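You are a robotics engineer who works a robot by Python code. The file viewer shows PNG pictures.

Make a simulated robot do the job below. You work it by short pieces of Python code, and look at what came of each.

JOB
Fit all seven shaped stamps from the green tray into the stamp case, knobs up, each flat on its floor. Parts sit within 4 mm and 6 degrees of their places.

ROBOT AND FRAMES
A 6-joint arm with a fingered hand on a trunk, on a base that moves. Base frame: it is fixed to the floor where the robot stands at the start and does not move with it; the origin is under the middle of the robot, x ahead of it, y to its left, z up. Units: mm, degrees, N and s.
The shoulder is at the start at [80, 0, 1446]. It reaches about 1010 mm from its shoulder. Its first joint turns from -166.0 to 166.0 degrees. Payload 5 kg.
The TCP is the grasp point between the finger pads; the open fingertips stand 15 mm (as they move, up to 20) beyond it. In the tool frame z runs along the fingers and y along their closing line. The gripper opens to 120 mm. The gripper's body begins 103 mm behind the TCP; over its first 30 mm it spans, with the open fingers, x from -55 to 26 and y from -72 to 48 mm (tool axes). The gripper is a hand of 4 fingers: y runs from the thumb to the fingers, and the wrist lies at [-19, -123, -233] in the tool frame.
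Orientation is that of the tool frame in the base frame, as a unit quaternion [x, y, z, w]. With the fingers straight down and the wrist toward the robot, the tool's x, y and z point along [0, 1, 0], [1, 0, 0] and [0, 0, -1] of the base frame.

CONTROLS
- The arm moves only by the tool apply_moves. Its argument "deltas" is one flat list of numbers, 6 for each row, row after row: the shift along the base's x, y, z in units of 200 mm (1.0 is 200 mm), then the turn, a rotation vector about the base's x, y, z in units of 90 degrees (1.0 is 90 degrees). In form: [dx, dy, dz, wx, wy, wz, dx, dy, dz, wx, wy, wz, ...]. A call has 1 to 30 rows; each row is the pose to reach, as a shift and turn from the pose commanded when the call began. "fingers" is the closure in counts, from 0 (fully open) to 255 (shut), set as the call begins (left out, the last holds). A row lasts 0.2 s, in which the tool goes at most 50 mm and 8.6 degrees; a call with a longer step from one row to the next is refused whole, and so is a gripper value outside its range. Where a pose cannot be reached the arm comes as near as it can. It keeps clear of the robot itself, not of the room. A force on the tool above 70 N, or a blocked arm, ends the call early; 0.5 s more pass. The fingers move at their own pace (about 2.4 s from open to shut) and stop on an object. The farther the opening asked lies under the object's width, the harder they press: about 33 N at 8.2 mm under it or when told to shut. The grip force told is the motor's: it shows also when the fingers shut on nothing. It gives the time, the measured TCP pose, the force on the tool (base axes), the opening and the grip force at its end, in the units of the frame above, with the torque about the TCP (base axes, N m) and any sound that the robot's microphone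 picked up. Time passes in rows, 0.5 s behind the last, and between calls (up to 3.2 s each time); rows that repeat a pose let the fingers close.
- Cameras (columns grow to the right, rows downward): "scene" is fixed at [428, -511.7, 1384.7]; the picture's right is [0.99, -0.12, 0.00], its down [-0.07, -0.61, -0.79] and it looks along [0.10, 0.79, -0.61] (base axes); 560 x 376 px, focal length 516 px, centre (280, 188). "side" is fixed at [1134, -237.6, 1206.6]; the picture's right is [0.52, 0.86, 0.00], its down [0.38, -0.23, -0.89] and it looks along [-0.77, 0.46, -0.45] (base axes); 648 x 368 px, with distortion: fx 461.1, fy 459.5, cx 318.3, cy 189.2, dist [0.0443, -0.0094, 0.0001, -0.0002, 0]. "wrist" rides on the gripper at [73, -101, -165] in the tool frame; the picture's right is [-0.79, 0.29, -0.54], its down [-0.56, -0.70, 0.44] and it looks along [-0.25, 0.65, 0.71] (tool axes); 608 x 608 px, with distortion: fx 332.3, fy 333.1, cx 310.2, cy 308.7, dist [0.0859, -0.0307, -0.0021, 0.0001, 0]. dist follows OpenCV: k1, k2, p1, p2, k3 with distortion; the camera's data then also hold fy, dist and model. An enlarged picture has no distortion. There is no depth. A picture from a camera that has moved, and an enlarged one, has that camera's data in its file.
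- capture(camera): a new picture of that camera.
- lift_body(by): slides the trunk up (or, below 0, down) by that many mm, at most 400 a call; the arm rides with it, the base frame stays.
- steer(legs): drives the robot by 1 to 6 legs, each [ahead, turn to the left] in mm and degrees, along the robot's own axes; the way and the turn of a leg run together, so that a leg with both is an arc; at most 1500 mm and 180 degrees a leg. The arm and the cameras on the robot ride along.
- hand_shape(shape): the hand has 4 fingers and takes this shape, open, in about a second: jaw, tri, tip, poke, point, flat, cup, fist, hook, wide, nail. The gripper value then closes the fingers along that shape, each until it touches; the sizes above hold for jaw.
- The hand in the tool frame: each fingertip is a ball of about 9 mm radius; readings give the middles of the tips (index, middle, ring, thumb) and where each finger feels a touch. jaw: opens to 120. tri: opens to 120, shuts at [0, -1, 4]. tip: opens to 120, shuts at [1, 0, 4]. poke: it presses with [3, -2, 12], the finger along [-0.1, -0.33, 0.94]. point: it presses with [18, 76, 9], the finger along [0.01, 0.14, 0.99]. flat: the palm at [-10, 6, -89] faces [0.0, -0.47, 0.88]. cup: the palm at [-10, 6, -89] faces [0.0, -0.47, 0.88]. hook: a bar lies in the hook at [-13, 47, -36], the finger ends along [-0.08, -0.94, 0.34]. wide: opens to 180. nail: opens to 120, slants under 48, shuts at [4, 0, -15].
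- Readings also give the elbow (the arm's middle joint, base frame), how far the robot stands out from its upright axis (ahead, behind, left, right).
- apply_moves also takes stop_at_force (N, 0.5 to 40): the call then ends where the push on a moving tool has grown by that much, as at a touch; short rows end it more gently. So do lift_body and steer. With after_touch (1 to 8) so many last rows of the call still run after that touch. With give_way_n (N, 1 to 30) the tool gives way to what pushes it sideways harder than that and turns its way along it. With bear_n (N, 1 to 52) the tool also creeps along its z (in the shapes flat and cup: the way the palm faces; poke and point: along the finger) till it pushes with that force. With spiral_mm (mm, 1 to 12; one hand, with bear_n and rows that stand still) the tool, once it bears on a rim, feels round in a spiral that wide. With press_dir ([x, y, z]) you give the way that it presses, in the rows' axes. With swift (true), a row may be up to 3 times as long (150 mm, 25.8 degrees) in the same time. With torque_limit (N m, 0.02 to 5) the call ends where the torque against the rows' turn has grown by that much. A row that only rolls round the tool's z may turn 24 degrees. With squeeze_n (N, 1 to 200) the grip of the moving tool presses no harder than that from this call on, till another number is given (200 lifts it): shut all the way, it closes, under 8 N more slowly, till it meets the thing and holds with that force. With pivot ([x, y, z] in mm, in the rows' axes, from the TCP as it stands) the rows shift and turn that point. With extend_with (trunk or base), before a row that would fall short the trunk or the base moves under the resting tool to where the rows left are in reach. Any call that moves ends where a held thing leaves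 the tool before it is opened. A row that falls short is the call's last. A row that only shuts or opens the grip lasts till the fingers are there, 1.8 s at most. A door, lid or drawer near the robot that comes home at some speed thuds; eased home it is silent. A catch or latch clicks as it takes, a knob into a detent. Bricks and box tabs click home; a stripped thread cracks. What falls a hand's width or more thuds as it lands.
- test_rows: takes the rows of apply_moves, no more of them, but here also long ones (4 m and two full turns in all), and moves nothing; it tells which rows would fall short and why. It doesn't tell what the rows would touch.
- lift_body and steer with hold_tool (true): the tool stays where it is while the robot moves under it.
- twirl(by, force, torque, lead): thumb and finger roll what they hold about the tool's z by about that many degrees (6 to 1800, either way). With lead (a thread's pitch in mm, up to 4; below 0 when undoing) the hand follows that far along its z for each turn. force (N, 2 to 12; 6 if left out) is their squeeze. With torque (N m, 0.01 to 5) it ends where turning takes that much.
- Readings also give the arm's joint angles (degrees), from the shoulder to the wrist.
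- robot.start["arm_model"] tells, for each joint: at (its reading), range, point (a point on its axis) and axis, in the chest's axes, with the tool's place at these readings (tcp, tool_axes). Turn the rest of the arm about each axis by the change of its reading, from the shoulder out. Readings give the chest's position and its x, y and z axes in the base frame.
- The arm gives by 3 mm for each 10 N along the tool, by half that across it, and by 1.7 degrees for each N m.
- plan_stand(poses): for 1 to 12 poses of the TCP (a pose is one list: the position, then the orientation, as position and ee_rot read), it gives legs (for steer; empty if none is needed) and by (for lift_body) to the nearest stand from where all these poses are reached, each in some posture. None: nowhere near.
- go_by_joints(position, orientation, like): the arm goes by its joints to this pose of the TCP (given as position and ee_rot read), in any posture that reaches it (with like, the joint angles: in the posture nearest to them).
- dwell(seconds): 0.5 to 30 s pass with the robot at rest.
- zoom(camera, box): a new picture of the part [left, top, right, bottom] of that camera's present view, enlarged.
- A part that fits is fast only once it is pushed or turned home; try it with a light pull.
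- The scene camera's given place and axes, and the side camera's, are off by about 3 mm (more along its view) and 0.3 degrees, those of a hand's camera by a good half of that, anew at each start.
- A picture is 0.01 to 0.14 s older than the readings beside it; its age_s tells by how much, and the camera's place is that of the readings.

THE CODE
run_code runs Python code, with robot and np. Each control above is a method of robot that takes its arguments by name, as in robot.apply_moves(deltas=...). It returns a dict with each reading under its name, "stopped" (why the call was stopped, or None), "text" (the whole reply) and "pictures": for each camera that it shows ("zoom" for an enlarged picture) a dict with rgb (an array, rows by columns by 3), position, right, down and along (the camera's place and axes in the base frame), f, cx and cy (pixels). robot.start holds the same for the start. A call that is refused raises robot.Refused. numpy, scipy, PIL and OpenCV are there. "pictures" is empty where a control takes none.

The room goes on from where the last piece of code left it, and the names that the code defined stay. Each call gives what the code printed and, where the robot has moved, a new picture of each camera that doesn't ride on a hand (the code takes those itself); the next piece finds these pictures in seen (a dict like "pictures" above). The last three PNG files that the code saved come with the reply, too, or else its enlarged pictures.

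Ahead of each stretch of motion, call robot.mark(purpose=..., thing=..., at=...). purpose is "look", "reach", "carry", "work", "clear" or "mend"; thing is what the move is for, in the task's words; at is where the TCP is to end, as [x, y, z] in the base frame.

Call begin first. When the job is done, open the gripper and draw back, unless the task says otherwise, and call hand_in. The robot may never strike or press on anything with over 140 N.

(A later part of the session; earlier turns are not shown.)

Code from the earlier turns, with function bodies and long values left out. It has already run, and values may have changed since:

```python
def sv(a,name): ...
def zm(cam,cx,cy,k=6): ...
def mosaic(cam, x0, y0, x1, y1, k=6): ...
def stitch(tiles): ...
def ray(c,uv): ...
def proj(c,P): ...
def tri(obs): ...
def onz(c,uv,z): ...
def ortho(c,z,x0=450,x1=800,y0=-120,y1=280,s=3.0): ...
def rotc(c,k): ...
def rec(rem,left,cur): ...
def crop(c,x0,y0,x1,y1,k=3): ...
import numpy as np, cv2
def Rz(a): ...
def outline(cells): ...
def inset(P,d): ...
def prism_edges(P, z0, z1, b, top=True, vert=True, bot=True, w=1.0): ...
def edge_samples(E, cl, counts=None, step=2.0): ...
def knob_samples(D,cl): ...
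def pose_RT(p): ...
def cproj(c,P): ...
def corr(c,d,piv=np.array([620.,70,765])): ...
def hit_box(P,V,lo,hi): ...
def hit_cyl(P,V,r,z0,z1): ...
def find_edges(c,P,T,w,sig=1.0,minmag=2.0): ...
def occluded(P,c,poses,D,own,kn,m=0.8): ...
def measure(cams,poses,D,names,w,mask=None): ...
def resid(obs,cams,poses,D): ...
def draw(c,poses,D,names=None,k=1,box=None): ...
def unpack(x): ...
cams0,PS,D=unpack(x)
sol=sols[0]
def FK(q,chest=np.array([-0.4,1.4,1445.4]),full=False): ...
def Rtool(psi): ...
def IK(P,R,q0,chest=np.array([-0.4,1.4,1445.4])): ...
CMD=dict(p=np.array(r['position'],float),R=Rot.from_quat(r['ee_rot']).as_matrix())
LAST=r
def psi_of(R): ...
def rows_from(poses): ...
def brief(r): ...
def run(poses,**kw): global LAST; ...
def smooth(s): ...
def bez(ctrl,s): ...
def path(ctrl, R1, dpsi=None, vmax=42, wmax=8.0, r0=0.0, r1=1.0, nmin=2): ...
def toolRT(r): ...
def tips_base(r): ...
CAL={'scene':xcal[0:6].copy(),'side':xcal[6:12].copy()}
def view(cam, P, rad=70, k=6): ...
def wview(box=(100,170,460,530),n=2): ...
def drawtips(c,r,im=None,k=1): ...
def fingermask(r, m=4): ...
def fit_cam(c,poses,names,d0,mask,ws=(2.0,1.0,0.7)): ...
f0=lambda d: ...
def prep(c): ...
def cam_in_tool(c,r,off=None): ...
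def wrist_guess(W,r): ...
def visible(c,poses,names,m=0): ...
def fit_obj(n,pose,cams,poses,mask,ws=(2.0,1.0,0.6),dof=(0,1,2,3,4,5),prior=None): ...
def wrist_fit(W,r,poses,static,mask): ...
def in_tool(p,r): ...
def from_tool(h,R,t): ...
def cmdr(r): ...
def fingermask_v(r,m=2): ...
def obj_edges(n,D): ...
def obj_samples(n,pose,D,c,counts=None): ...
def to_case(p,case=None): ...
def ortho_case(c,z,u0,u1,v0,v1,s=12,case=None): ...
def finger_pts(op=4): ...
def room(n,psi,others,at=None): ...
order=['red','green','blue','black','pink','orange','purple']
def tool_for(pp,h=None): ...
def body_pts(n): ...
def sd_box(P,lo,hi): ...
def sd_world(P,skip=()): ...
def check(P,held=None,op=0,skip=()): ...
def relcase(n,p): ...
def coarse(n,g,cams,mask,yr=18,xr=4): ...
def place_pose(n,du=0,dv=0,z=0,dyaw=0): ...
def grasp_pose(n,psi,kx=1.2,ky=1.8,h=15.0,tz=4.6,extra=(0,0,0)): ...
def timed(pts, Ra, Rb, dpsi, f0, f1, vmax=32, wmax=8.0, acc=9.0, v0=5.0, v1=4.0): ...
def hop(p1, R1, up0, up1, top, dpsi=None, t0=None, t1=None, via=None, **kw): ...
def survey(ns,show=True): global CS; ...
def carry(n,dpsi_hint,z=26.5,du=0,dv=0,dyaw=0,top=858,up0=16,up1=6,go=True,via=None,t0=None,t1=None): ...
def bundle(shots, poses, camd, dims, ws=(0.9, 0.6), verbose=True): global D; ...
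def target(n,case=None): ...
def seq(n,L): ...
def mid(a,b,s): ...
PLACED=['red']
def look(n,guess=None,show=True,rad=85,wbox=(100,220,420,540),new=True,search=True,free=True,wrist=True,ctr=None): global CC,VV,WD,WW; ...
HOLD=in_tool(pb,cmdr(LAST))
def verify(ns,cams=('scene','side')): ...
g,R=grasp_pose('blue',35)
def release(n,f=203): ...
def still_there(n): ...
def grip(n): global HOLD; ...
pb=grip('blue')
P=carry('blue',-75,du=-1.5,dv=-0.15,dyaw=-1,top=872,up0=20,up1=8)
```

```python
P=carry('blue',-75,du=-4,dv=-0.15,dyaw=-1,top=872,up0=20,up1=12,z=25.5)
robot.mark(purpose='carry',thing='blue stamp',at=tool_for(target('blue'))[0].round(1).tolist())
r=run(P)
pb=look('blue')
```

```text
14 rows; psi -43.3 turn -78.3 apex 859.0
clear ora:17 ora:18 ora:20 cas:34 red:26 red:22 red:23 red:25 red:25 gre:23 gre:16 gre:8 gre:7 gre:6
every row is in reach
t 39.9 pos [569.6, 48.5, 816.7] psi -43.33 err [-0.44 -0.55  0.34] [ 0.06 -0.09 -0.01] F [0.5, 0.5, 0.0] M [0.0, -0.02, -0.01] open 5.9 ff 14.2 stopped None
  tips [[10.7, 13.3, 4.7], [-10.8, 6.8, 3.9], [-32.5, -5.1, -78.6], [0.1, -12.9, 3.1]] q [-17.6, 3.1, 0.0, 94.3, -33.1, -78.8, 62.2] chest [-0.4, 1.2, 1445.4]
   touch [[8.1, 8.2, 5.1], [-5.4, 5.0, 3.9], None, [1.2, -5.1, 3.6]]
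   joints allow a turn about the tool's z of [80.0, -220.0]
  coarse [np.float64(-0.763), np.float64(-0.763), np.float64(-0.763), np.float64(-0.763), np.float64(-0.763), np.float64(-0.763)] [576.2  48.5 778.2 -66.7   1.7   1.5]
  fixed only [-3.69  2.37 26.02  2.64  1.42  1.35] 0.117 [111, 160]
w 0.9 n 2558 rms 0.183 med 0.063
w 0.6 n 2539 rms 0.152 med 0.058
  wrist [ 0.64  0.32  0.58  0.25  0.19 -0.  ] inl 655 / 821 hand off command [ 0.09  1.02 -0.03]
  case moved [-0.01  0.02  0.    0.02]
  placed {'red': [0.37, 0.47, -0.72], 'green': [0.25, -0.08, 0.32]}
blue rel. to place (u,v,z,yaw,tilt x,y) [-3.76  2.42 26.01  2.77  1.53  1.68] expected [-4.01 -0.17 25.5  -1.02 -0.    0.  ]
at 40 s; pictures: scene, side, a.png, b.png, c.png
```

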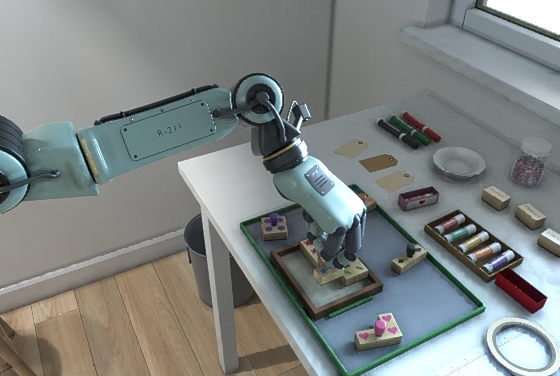

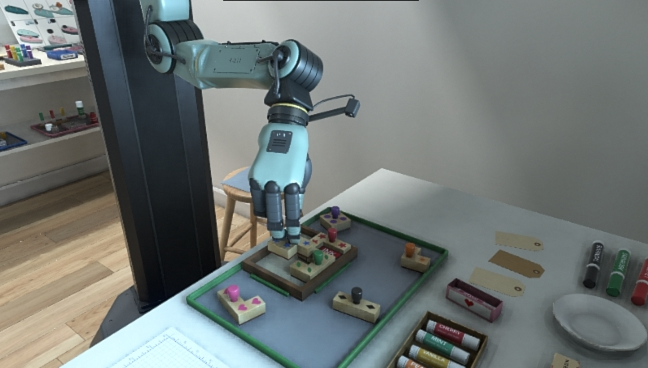

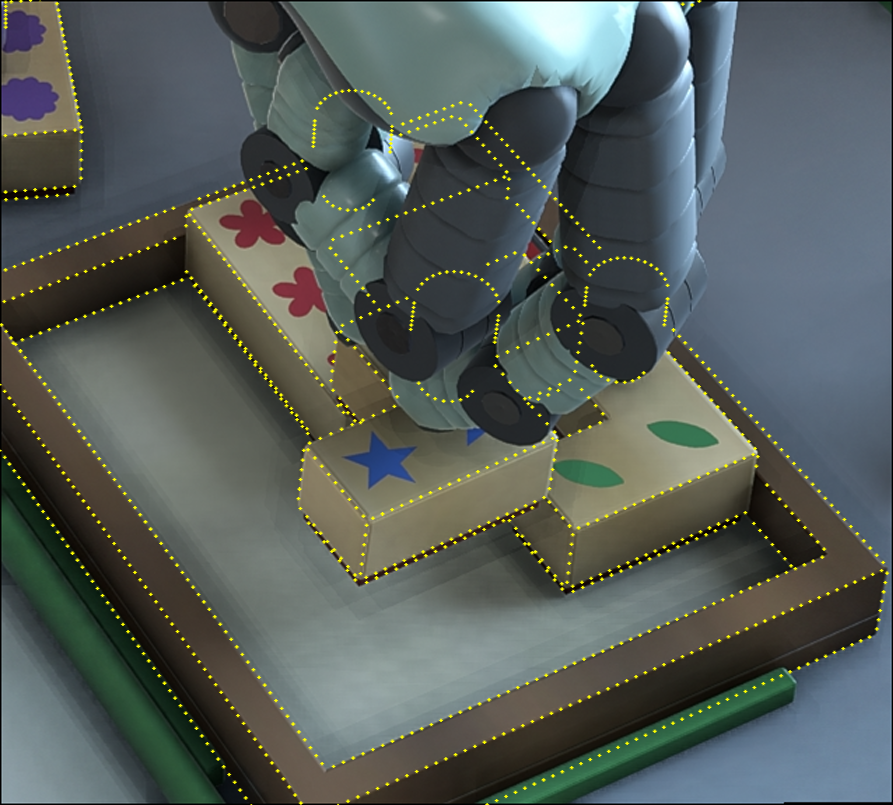

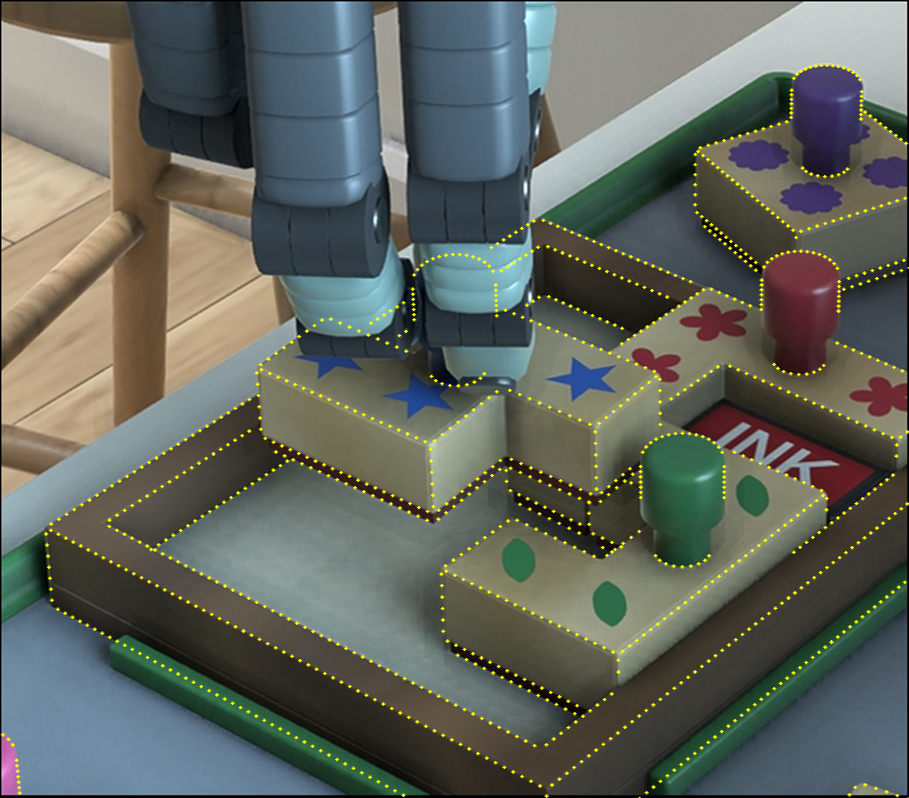

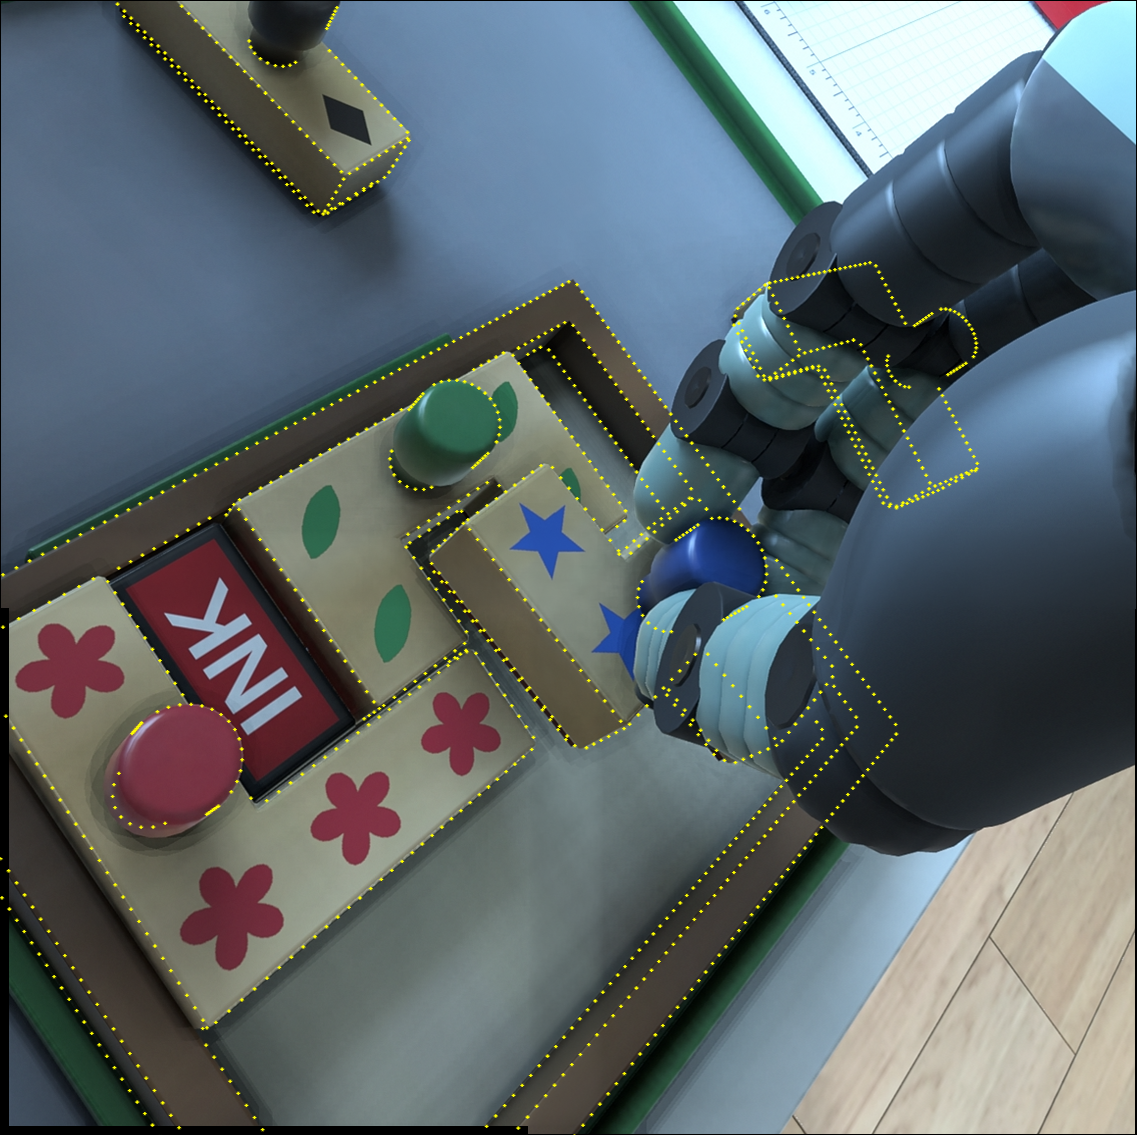

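```python
HOLD=in_tool(pb,cmdr(LAST))
P=seq('blue',[(-3,-0.2,23.5,0.2),(-2.5,-0.2,18.6,0.2)])
r=run(P,stop_at_force=4)
pb=look('blue')
```

```text
t 40.8 pos [571.6, 49.0, 808.8] psi -46.06 err [ 0.6   0.79 -0.11] [ 0.06 -0.02 -0.17] F [0.4, -0.6, -0.4] M [-0.01, -0.02, -0.02] open 6.0 ff 9.6 stopped None
  tips [[11.4, 12.9, 4.9], [-12.0, 7.2, 4.3], [-32.5, -5.1, -78.6], [0.1, -12.9, 3.1]] q [-19.0, 3.5, 0.0, 91.8, -36.6, -78.4, 67.2] chest [-0.3, 1.1, 1445.4]
   touch [[8.6, 7.4, 4.5], [-5.0, 4.4, 4.0], None, [1.1, -5.1, 2.3]]
   joints allow a turn about the tool's z of [110.0, -220.0]
  coarse [np.float64(-0.745), np.float64(-0.745), np.float64(-0.745), np.float64(-0.745), np.float64(-0.745), np.float64(-0.745)] [579.   46.2 770.3 -65.6   0.1  -0. ]
  fixed only [-1.92 -0.83 18.17  3.59 -0.23 -0.05] 0.084 [111, 143]
w 0.9 n 2506 rms 0.178 med 0.061
w 0.6 n 2458 rms 0.127 med 0.057
  wrist [ 1.5   0.84  0.41  0.18  0.2  -0.06] inl 684 / 775 hand off command [ 0.81  1.32 -0.08]
  case moved [-0.   -0.01  0.    0.02]
  placed {'red': [0.43, 0.55, -0.75], 'green': [0.25, -0.04, 0.31]}
blue rel. to place (u,v,z,yaw,tilt x,y) [-1.91 -0.8  18.22  3.48 -0.02  0.09] expected [-2.5  -0.19 18.6   0.18 -0.    0.  ]
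at 41 s; pictures: scene, side, a.png, b.png, c.png
```

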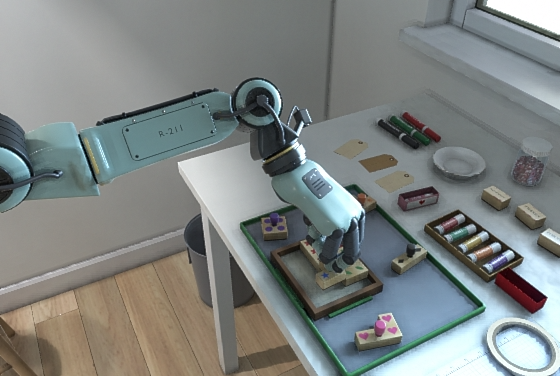

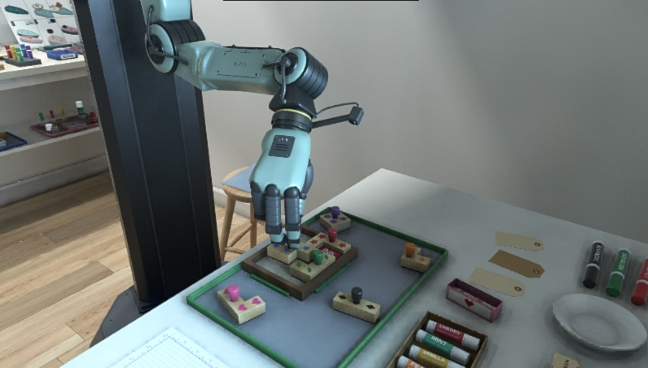

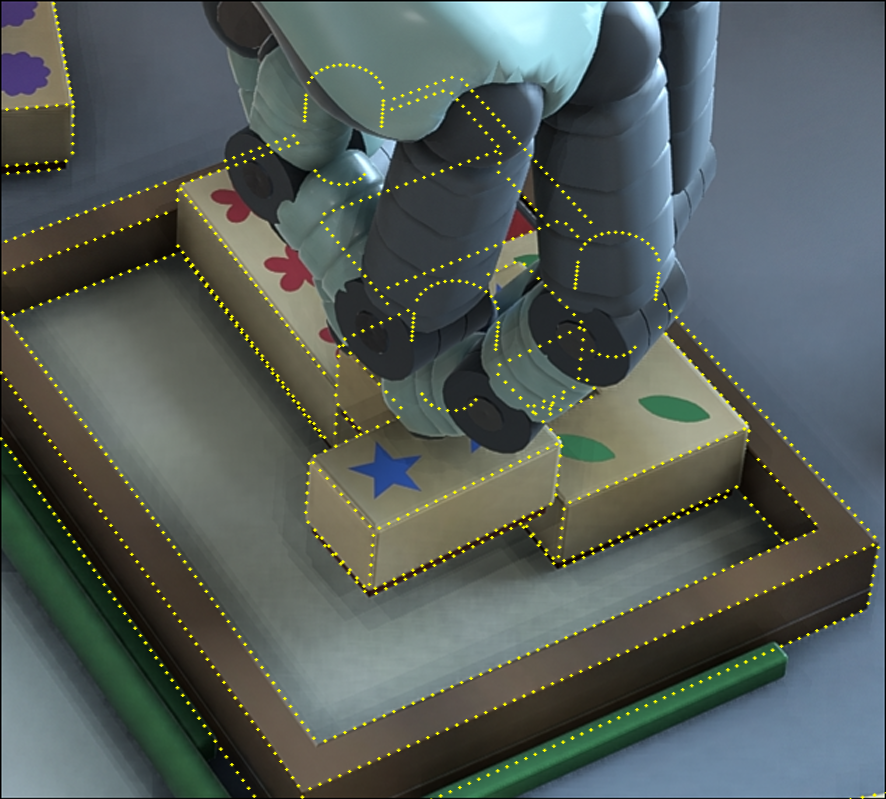

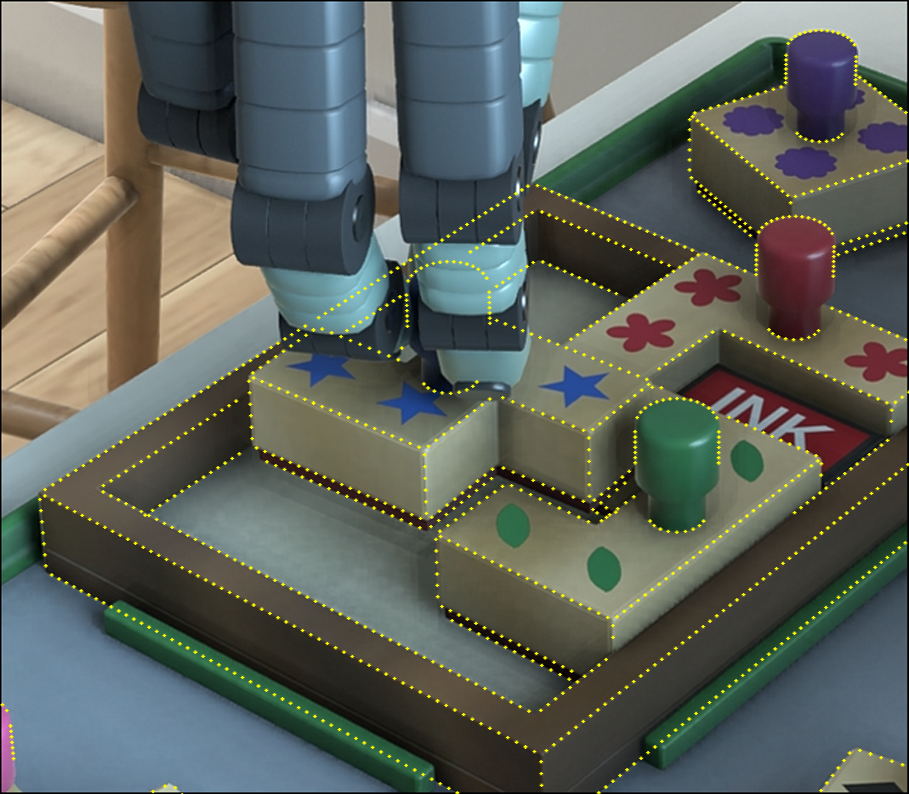

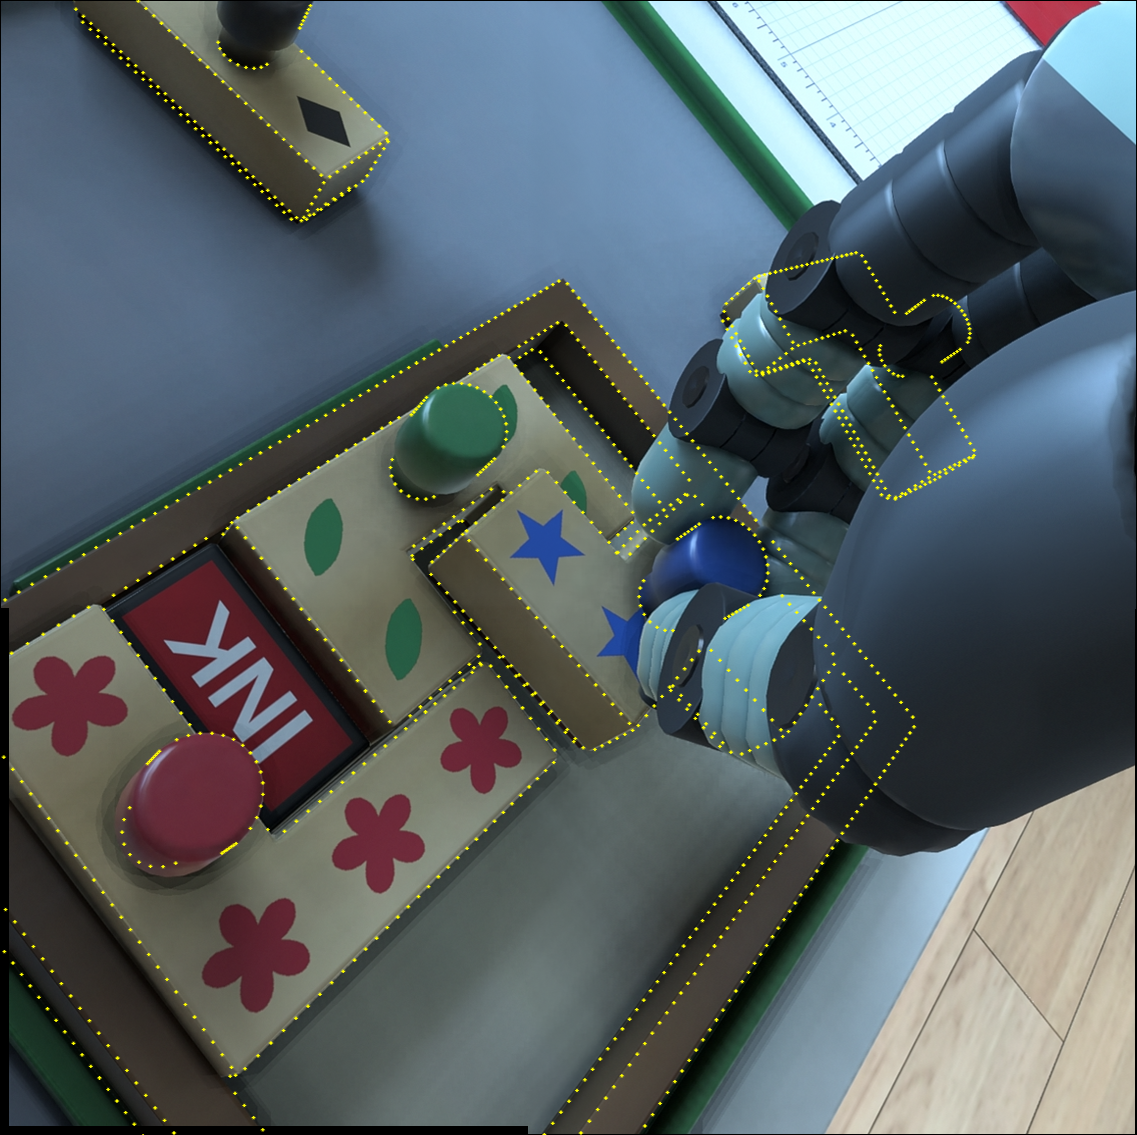

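```python
HOLD=in_tool(pb,cmdr(LAST))
P=seq('blue',[(-2,-0.15,17.8,0),(-2,-0.15,15,0),(-1.8,-0.1,11,0),(-1.2,0,7,0),(-0.2,0.4,3.5,0),(0.9,0.9,1.2,0),(1.1,1.0,-0.3,0)])
r=run(P,stop_at_force=4)
pb=look('blue')
```

```text
t 42.7 pos [573.7, 49.7, 790.3] psi -49.14 err [ 0.6  -1.5  -0.08] [-0.04  0.08  0.22] F [1.0, 0.1, -0.5] M [-0.01, -0.01, 0.04] open 6.0 ff 10.0 stopped None
  tips [[11.4, 12.9, 4.9], [-10.4, 6.6, 3.7], [-32.5, -5.1, -78.6], [-0.1, -13.4, 2.6]] q [-19.7, 4.8, 0.0, 87.2, -37.8, -78.1, 72.4] chest [-0.5, 1.3, 1445.4]
   touch [[8.5, 7.4, 3.5], [-5.0, 5.2, 4.4], None, [0.8, -5.1, 3.0]]
   joints allow a turn about the tool's z of [110.0, -230.0]
  coarse [np.float64(-0.804), np.float64(-0.804), np.float64(-0.804), np.float64(-0.804), np.float64(-0.803), np.float64(-0.803)] [581.4  48.3 752.4 -71.4   0.5  -0.7]
  fixed only [ 0.82  0.52 -0.02 -1.87  0.05 -0.25] 0.099 [113, 71]
w 0.9 n 2304 rms 0.187 med 0.057
w 0.6 n 2297 rms 0.131 med 0.051
  wrist [ 0.4  -0.76  0.96  0.2   0.27  0.25] inl 468 / 637 hand off command [ 0.23 -0.15  0.44]
  case moved [ 0.03 -0.02  0.    0.01]
  placed {'red': [0.45, 0.63, -0.77], 'green': [0.72, -0.67, -0.16]}
blue rel. to place (u,v,z,yaw,tilt x,y) [ 0.79  0.48  0.23 -2.    0.41 -0.44] expected [ 1.07  1.03 -0.3  -0.01  0.    0.  ]
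at 43 s; pictures: scene, side, a.png, b.png, c.png
```

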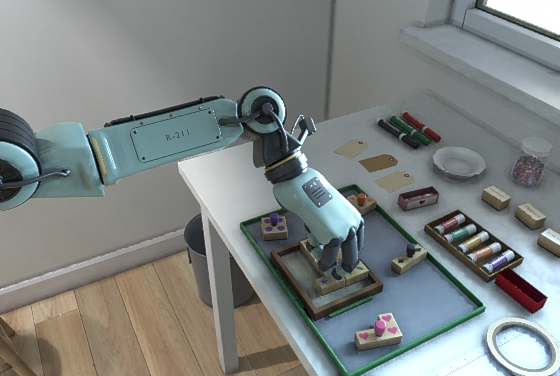

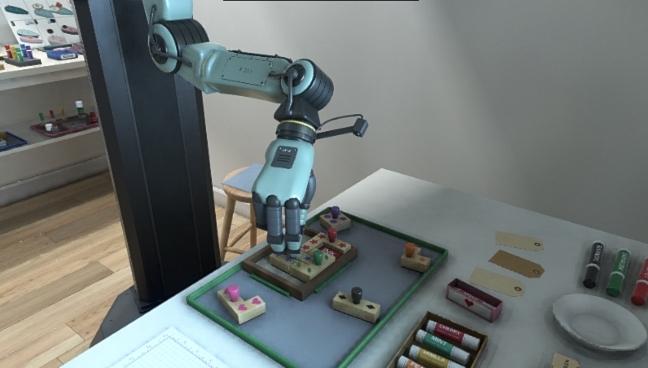

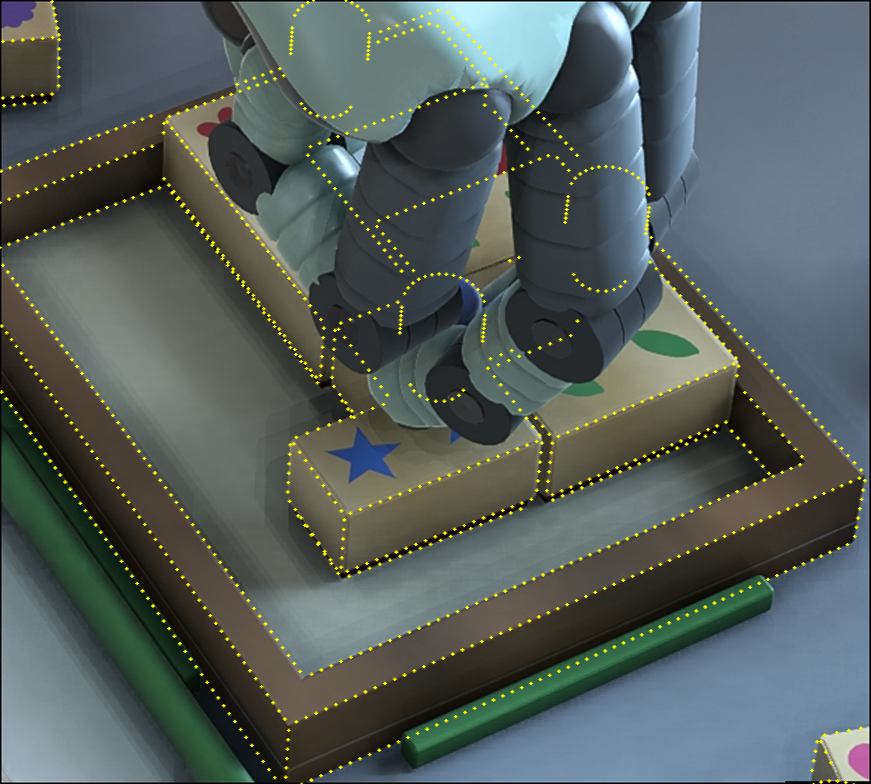

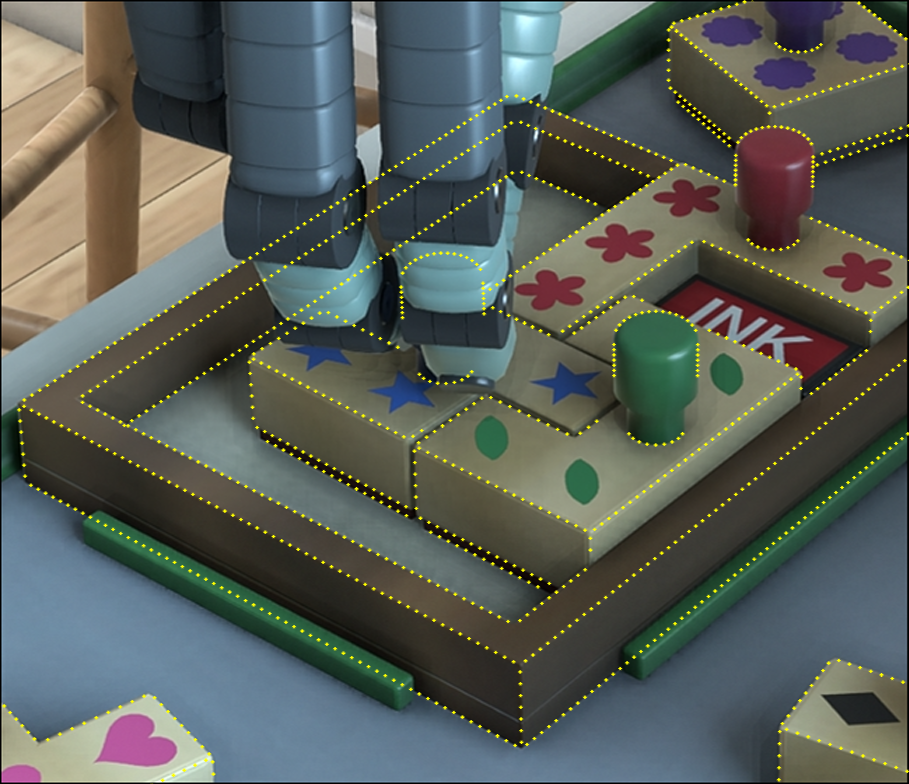

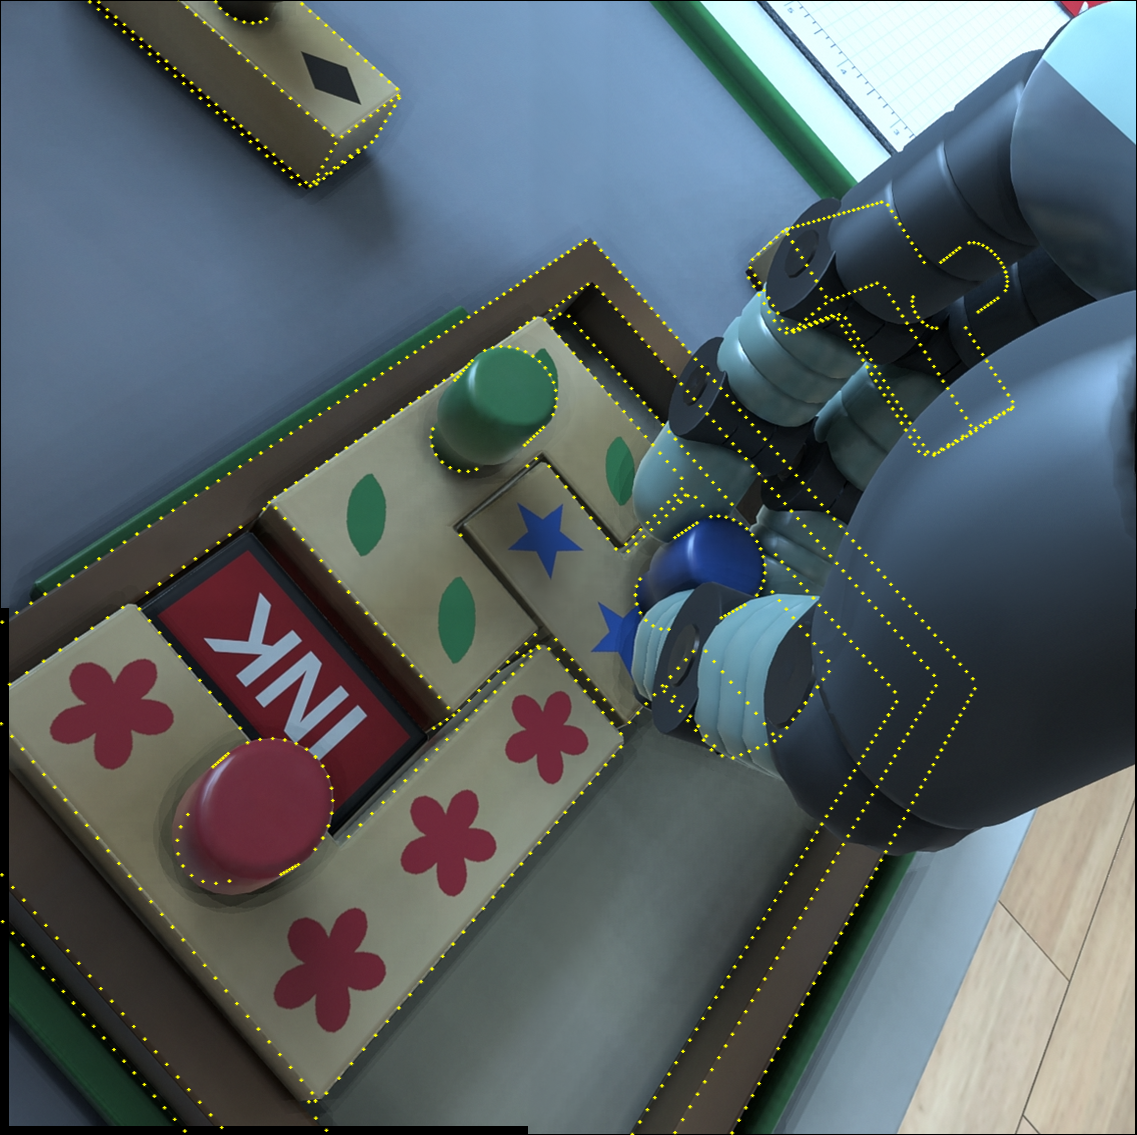

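```python
HOLD=in_tool(pb,cmdr(LAST))
P=seq('blue',[(1.4,0.7,0.5,0.6),(1.5,0.6,-0.4,0.6)])
r=run(P,stop_at_force=5)
pb=look('blue',show=False); sv(draw(CC[2],dict(PS,blue=pb),D),'c.png')
```

```text
t 43.2 pos [573.2, 50.7, 790.4] psi -46.77 err [-0.78 -0.97  0.63] [-0.06 -0.2  -0.02] F [-0.6, -0.4, -0.2] M [0.03, 0.0, -0.03] open 6.0 ff 9.9 stopped None
  tips [[11.4, 12.9, 4.9], [-10.4, 6.6, 3.7], [-32.5, -5.1, -78.6], [-0.1, -13.4, 2.6]] q [-19.6, 4.4, 0.0, 87.5, -37.8, -76.8, 70.2] chest [-0.7, 1.1, 1445.4]
   touch [[7.5, 7.6, 3.3], [-5.0, 5.5, 3.9], None, [0.2, -4.6, 2.8]]
   joints allow a turn about the tool's z of [110.0, -220.0]
  coarse [np.float64(-0.818), np.float64(-0.818), np.float64(-0.818), np.float64(-0.818), np.float64(-0.818), np.float64(-0.818)] [582.2  48.2 752.1 -69.6  -0.3  -0.7]
  fixed only [ 1.61  0.15 -0.04 -0.07 -0.34 -0.19] 0.086 [109, 66]
w 0.9 n 2283 rms 0.176 med 0.053
w 0.6 n 2270 rms 0.138 med 0.05
  wrist [ 0.57 -0.49  1.17  0.11  0.01 -0.06] inl 531 / 638 hand off command [ 0.4  -0.22  0.92]
  case moved [-0.02  0.02  0.    0.01]
  placed {'red': [0.44, 0.52, -0.77], 'green': [0.9, -0.6, 0.04]}
blue rel. to place (u,v,z,yaw,tilt x,y) [ 1.61  0.12 -0.03 -0.08 -0.34 -0.18] expected [ 1.51  0.58 -0.4   0.59  0.    0.  ]
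at 43 s; pictures: scene, side, c.png
```

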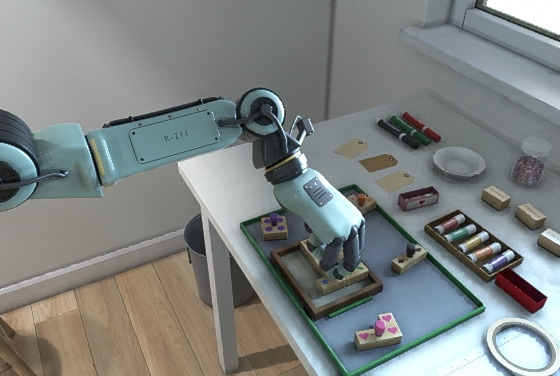

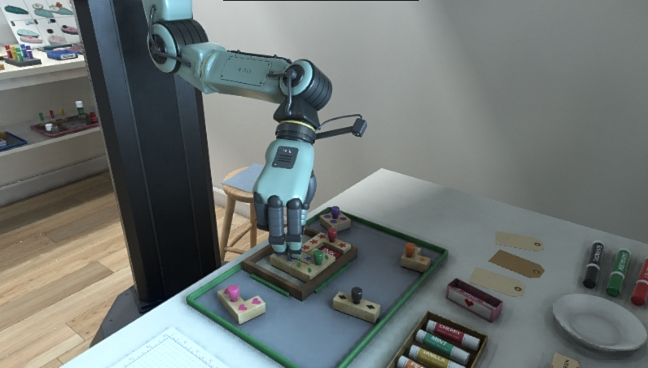

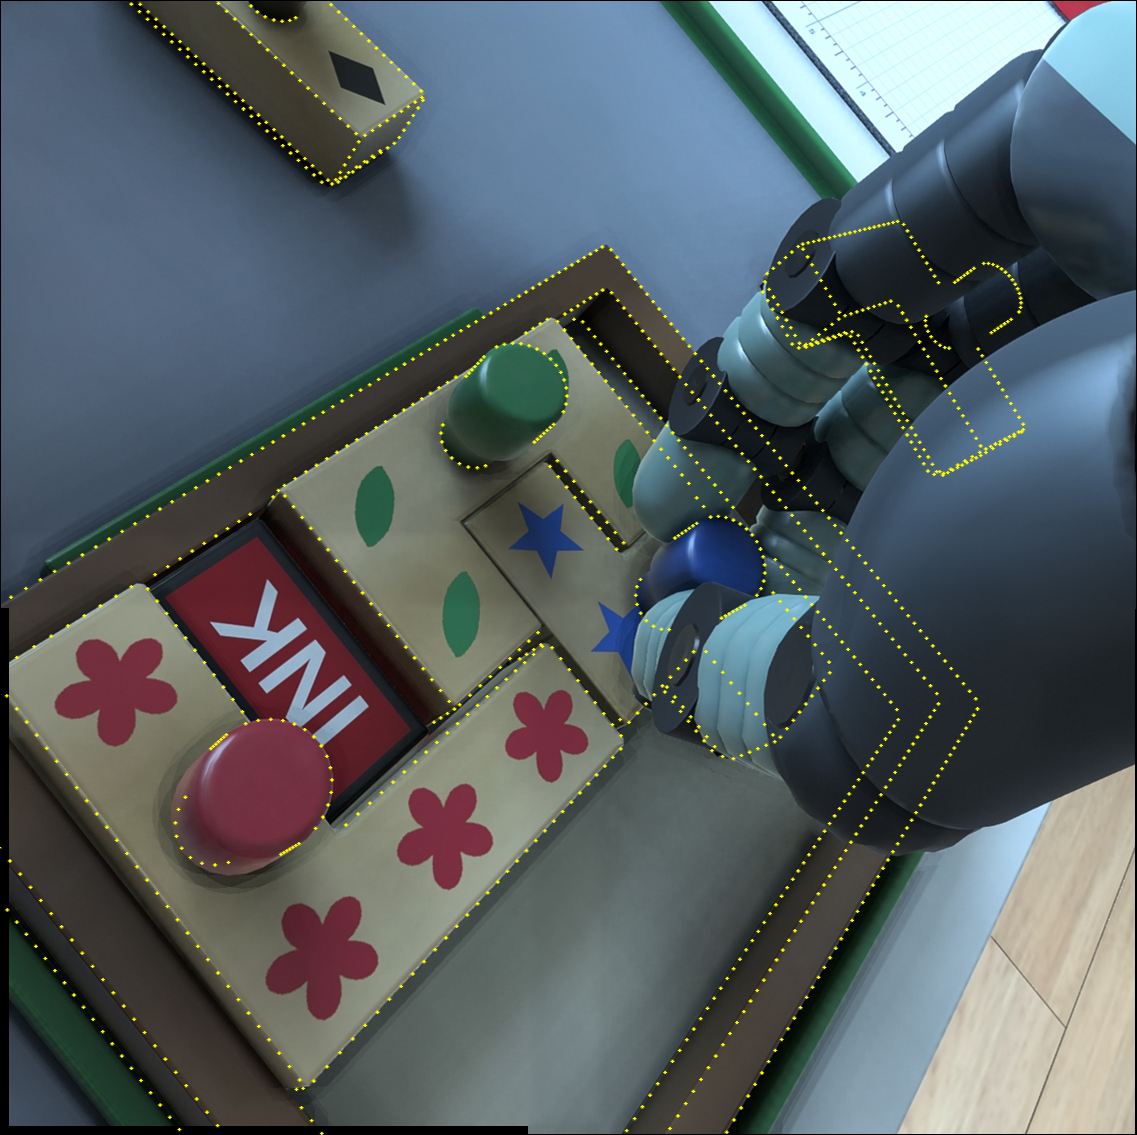

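```python
PS['blue']=np.r_[pb[:2],target('blue')[2],pb[3]]; PLACED.append('blue')
def room(n,psi,others,op=8):
    t=target(n); R=Rtool(psi); k=np.array(t[:3])+[0,0,D['H']+15]; T=k-R@[1.5,2.0,4.2]; S=finger_pts(op); P=S[:,:3]@R.T+T; m=99
    for o in others:
        dr=np.maximum(np.linalg.norm(P[:,:2]-o[:2],axis=1)-D['R'],0); dz=np.maximum(P[:,2]-(o[2]+D['H']+D['K']),0)
        m=min(m,(np.hypot(dr,dz)-S[:,3]).min())
    return m
psis=np.arange(-150,121,10); print('      ',psis)
for i,n in enumerate(order):
    if i>2: print(n.ljust(7),np.array([room(n,p,[target(o) for o in order[:i]]) for p in psis]).round(0).astype(int))
verify(['black'])
g,R=grasp_pose('black',32)
P=hop(g,R,20,20,848,vmax=30); print(len(P),g); check(P,op=9)
```

```text
[-150 -140 -130 -120 -110 -100  -90  -80  -70  -60  -50  -40  -30  -20  -10    0   10   20   30   40   50   60   70   80   90  100  110  120]
black   [ 7 10 10  6  2  1  2  4  3 -2 -5 -7 -6 -3  1  6 11 16 13  7  1 -4 -6 -4 -4 -6 -6 -9]
pink    [-2 -1  1  5 10 15 20 25 27 24 21 18 14 10  4 -1 -6 -7 -6 -5 -7 -7 -4  2  7 11 15 18]
orange  [ 13   7   1  -4  -6  -4  -4  -6  -6  -9  -9  -8  -7  -9 -10  -7  -2   3   7   7   5   5   2   1   2   4   3  -2]
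purple  [  7   8  10   6   3  -1  -5 -10 -10 -10  -7 -10 -10 -10  -7  -3   1   0   2   1  -1   0   5   7   2  -3  -7 -10]
black shift [ 0.08 -0.17  0.   -0.09] {'rms': 0.116, 'n': [197, 203], 'sd': [0.03, 0.03, 0.09]}
14 [713.6981444   76.88743767 785.42035801]
clear blu:2 blu:4 blu:16 blu:23 blu:28 gre:29 gre:30 gre:30 gre:31 bla:28 bla:22 bla:11 bla:3 bla:3
every row is in reach
at 43 s; pictures: scene, side, v.png
```

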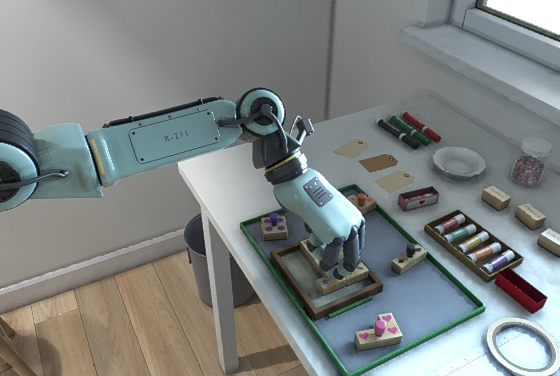

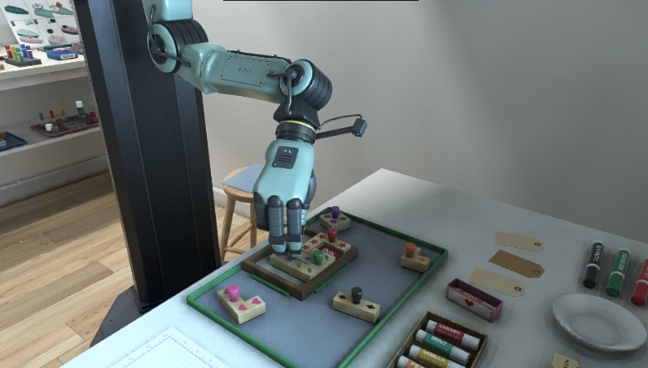

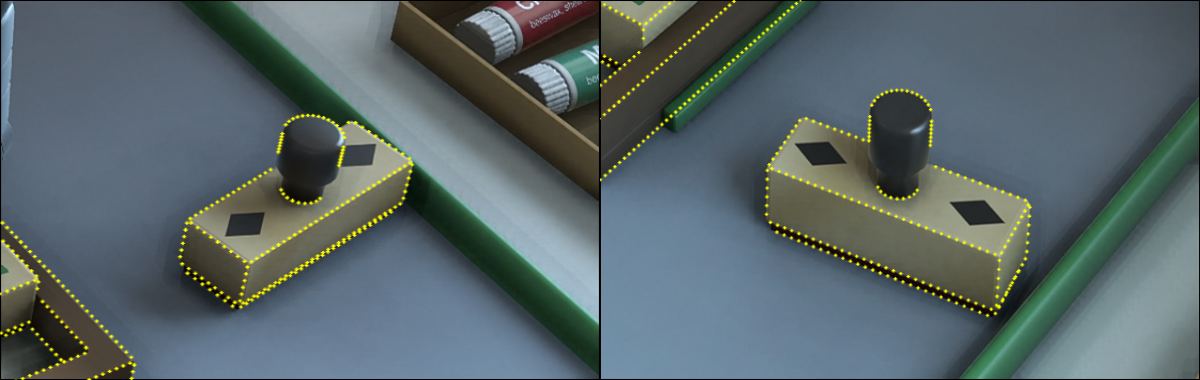

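```python
g,R=grasp_pose('black',33,extra=(0.2,0,0))
P=hop(g,R,20,20,850,vmax=30)
release('blue',206); assert still_there('black')
robot.mark(purpose='reach',thing='black stamp',at=g.round(1).tolist())
r=run(P,fingers=203 if False else 206)
pb=look('black',guess=PS['black'],search=False,free=False,rad=60); print((pb[:4]-PS['black']).round(2))
survey(['case','red','green','blue'],show=False); sv(draw(CS[0],PS,D,k=1.3),'a.png')
```

```text
t 44.7 pos [573.6, 51.1, 790.4] psi -46.77 err [-0.38 -0.57  0.63] [-0.06 -0.2  -0.02] F [0.4, 0.0, 0.4] M [0.01, 0.0, 0.0] open 25.2 ff 0.1 stopped None
  tips [[11.0, 20.1, 4.4], [-11.1, 21.4, 3.9], [-32.9, -8.5, -65.9], [0.0, -21.2, 2.3]] q [-19.6, 4.4, 0.0, 87.5, -37.7, -76.7, 70.3] chest [-0.5, 1.2, 1445.4]
   mean force [-0.47, -0.56, 0.13]
   joints allow a turn about the tool's z of [110.0, -220.0]
black edges found [149, 171] [0.76, 0.84]
t 48.0 pos [713.9, 76.8, 785.3] psi 33.03 err [ 0.37 -0.07 -0.12] [0.01 0.26 0.03] F [-0.6, -0.3, 0.0] M [-0.01, 0.04, 0.01] open 25.2 ff 0.0 stopped None
  tips [[10.6, 20.4, 5.4], [-11.1, 21.4, 3.9], [-33.4, -7.4, -65.8], [0.0, -21.2, 2.3]] q [0.7, 25.1, 0.0, 58.9, 24.3, -54.5, -42.6] chest [0.0, 1.2, 1445.4]
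   joints allow a turn about the tool's z of [110.0, -30.0]
  fixed only [117.56  10.67  -6.14  10.05  -0.32  -0.1 ] 0.113 [142, 130]
w 0.9 n 743 rms 0.181 med 0.087
w 0.6 n 729 rms 0.124 med 0.083
  wrist [ 0.53  0.49  1.43 -0.04  0.26  0.06] inl 252 / 304 hand off command [-0.2   0.51  0.88]
black rel. to place (u,v,z,yaw,tilt x,y) [117.54  10.74  -6.02   9.97   0.46   0.26] expected [117.55  10.83  -5.95  10.07   0.     0.  ]
[ 0.03 -0.09 -0.07 -0.11]
case moved [0.06 0.04 0.   0.  ] {'rms': 0.173, 'n': [552, 460], 'sd': [0.03, 0.03, 0.03]}
red free [ 0.36  0.44  0.24 -0.72  0.37  0.12] flat [ 0.47  0.52 -0.87] 0.093 [215, 32]
green free [ 0.87 -0.44 -0.08  0.06 -0.06 -0.01] flat [ 0.87 -0.49  0.02] 0.1 [152, 107]
blue free [ 1.56  0.27 -0.02  0.02 -0.12 -0.15] flat [1.53 0.31 0.07] 0.091 [178, 125]
at 48 s; pictures: scene, side, b.png, c.png, a.png
```

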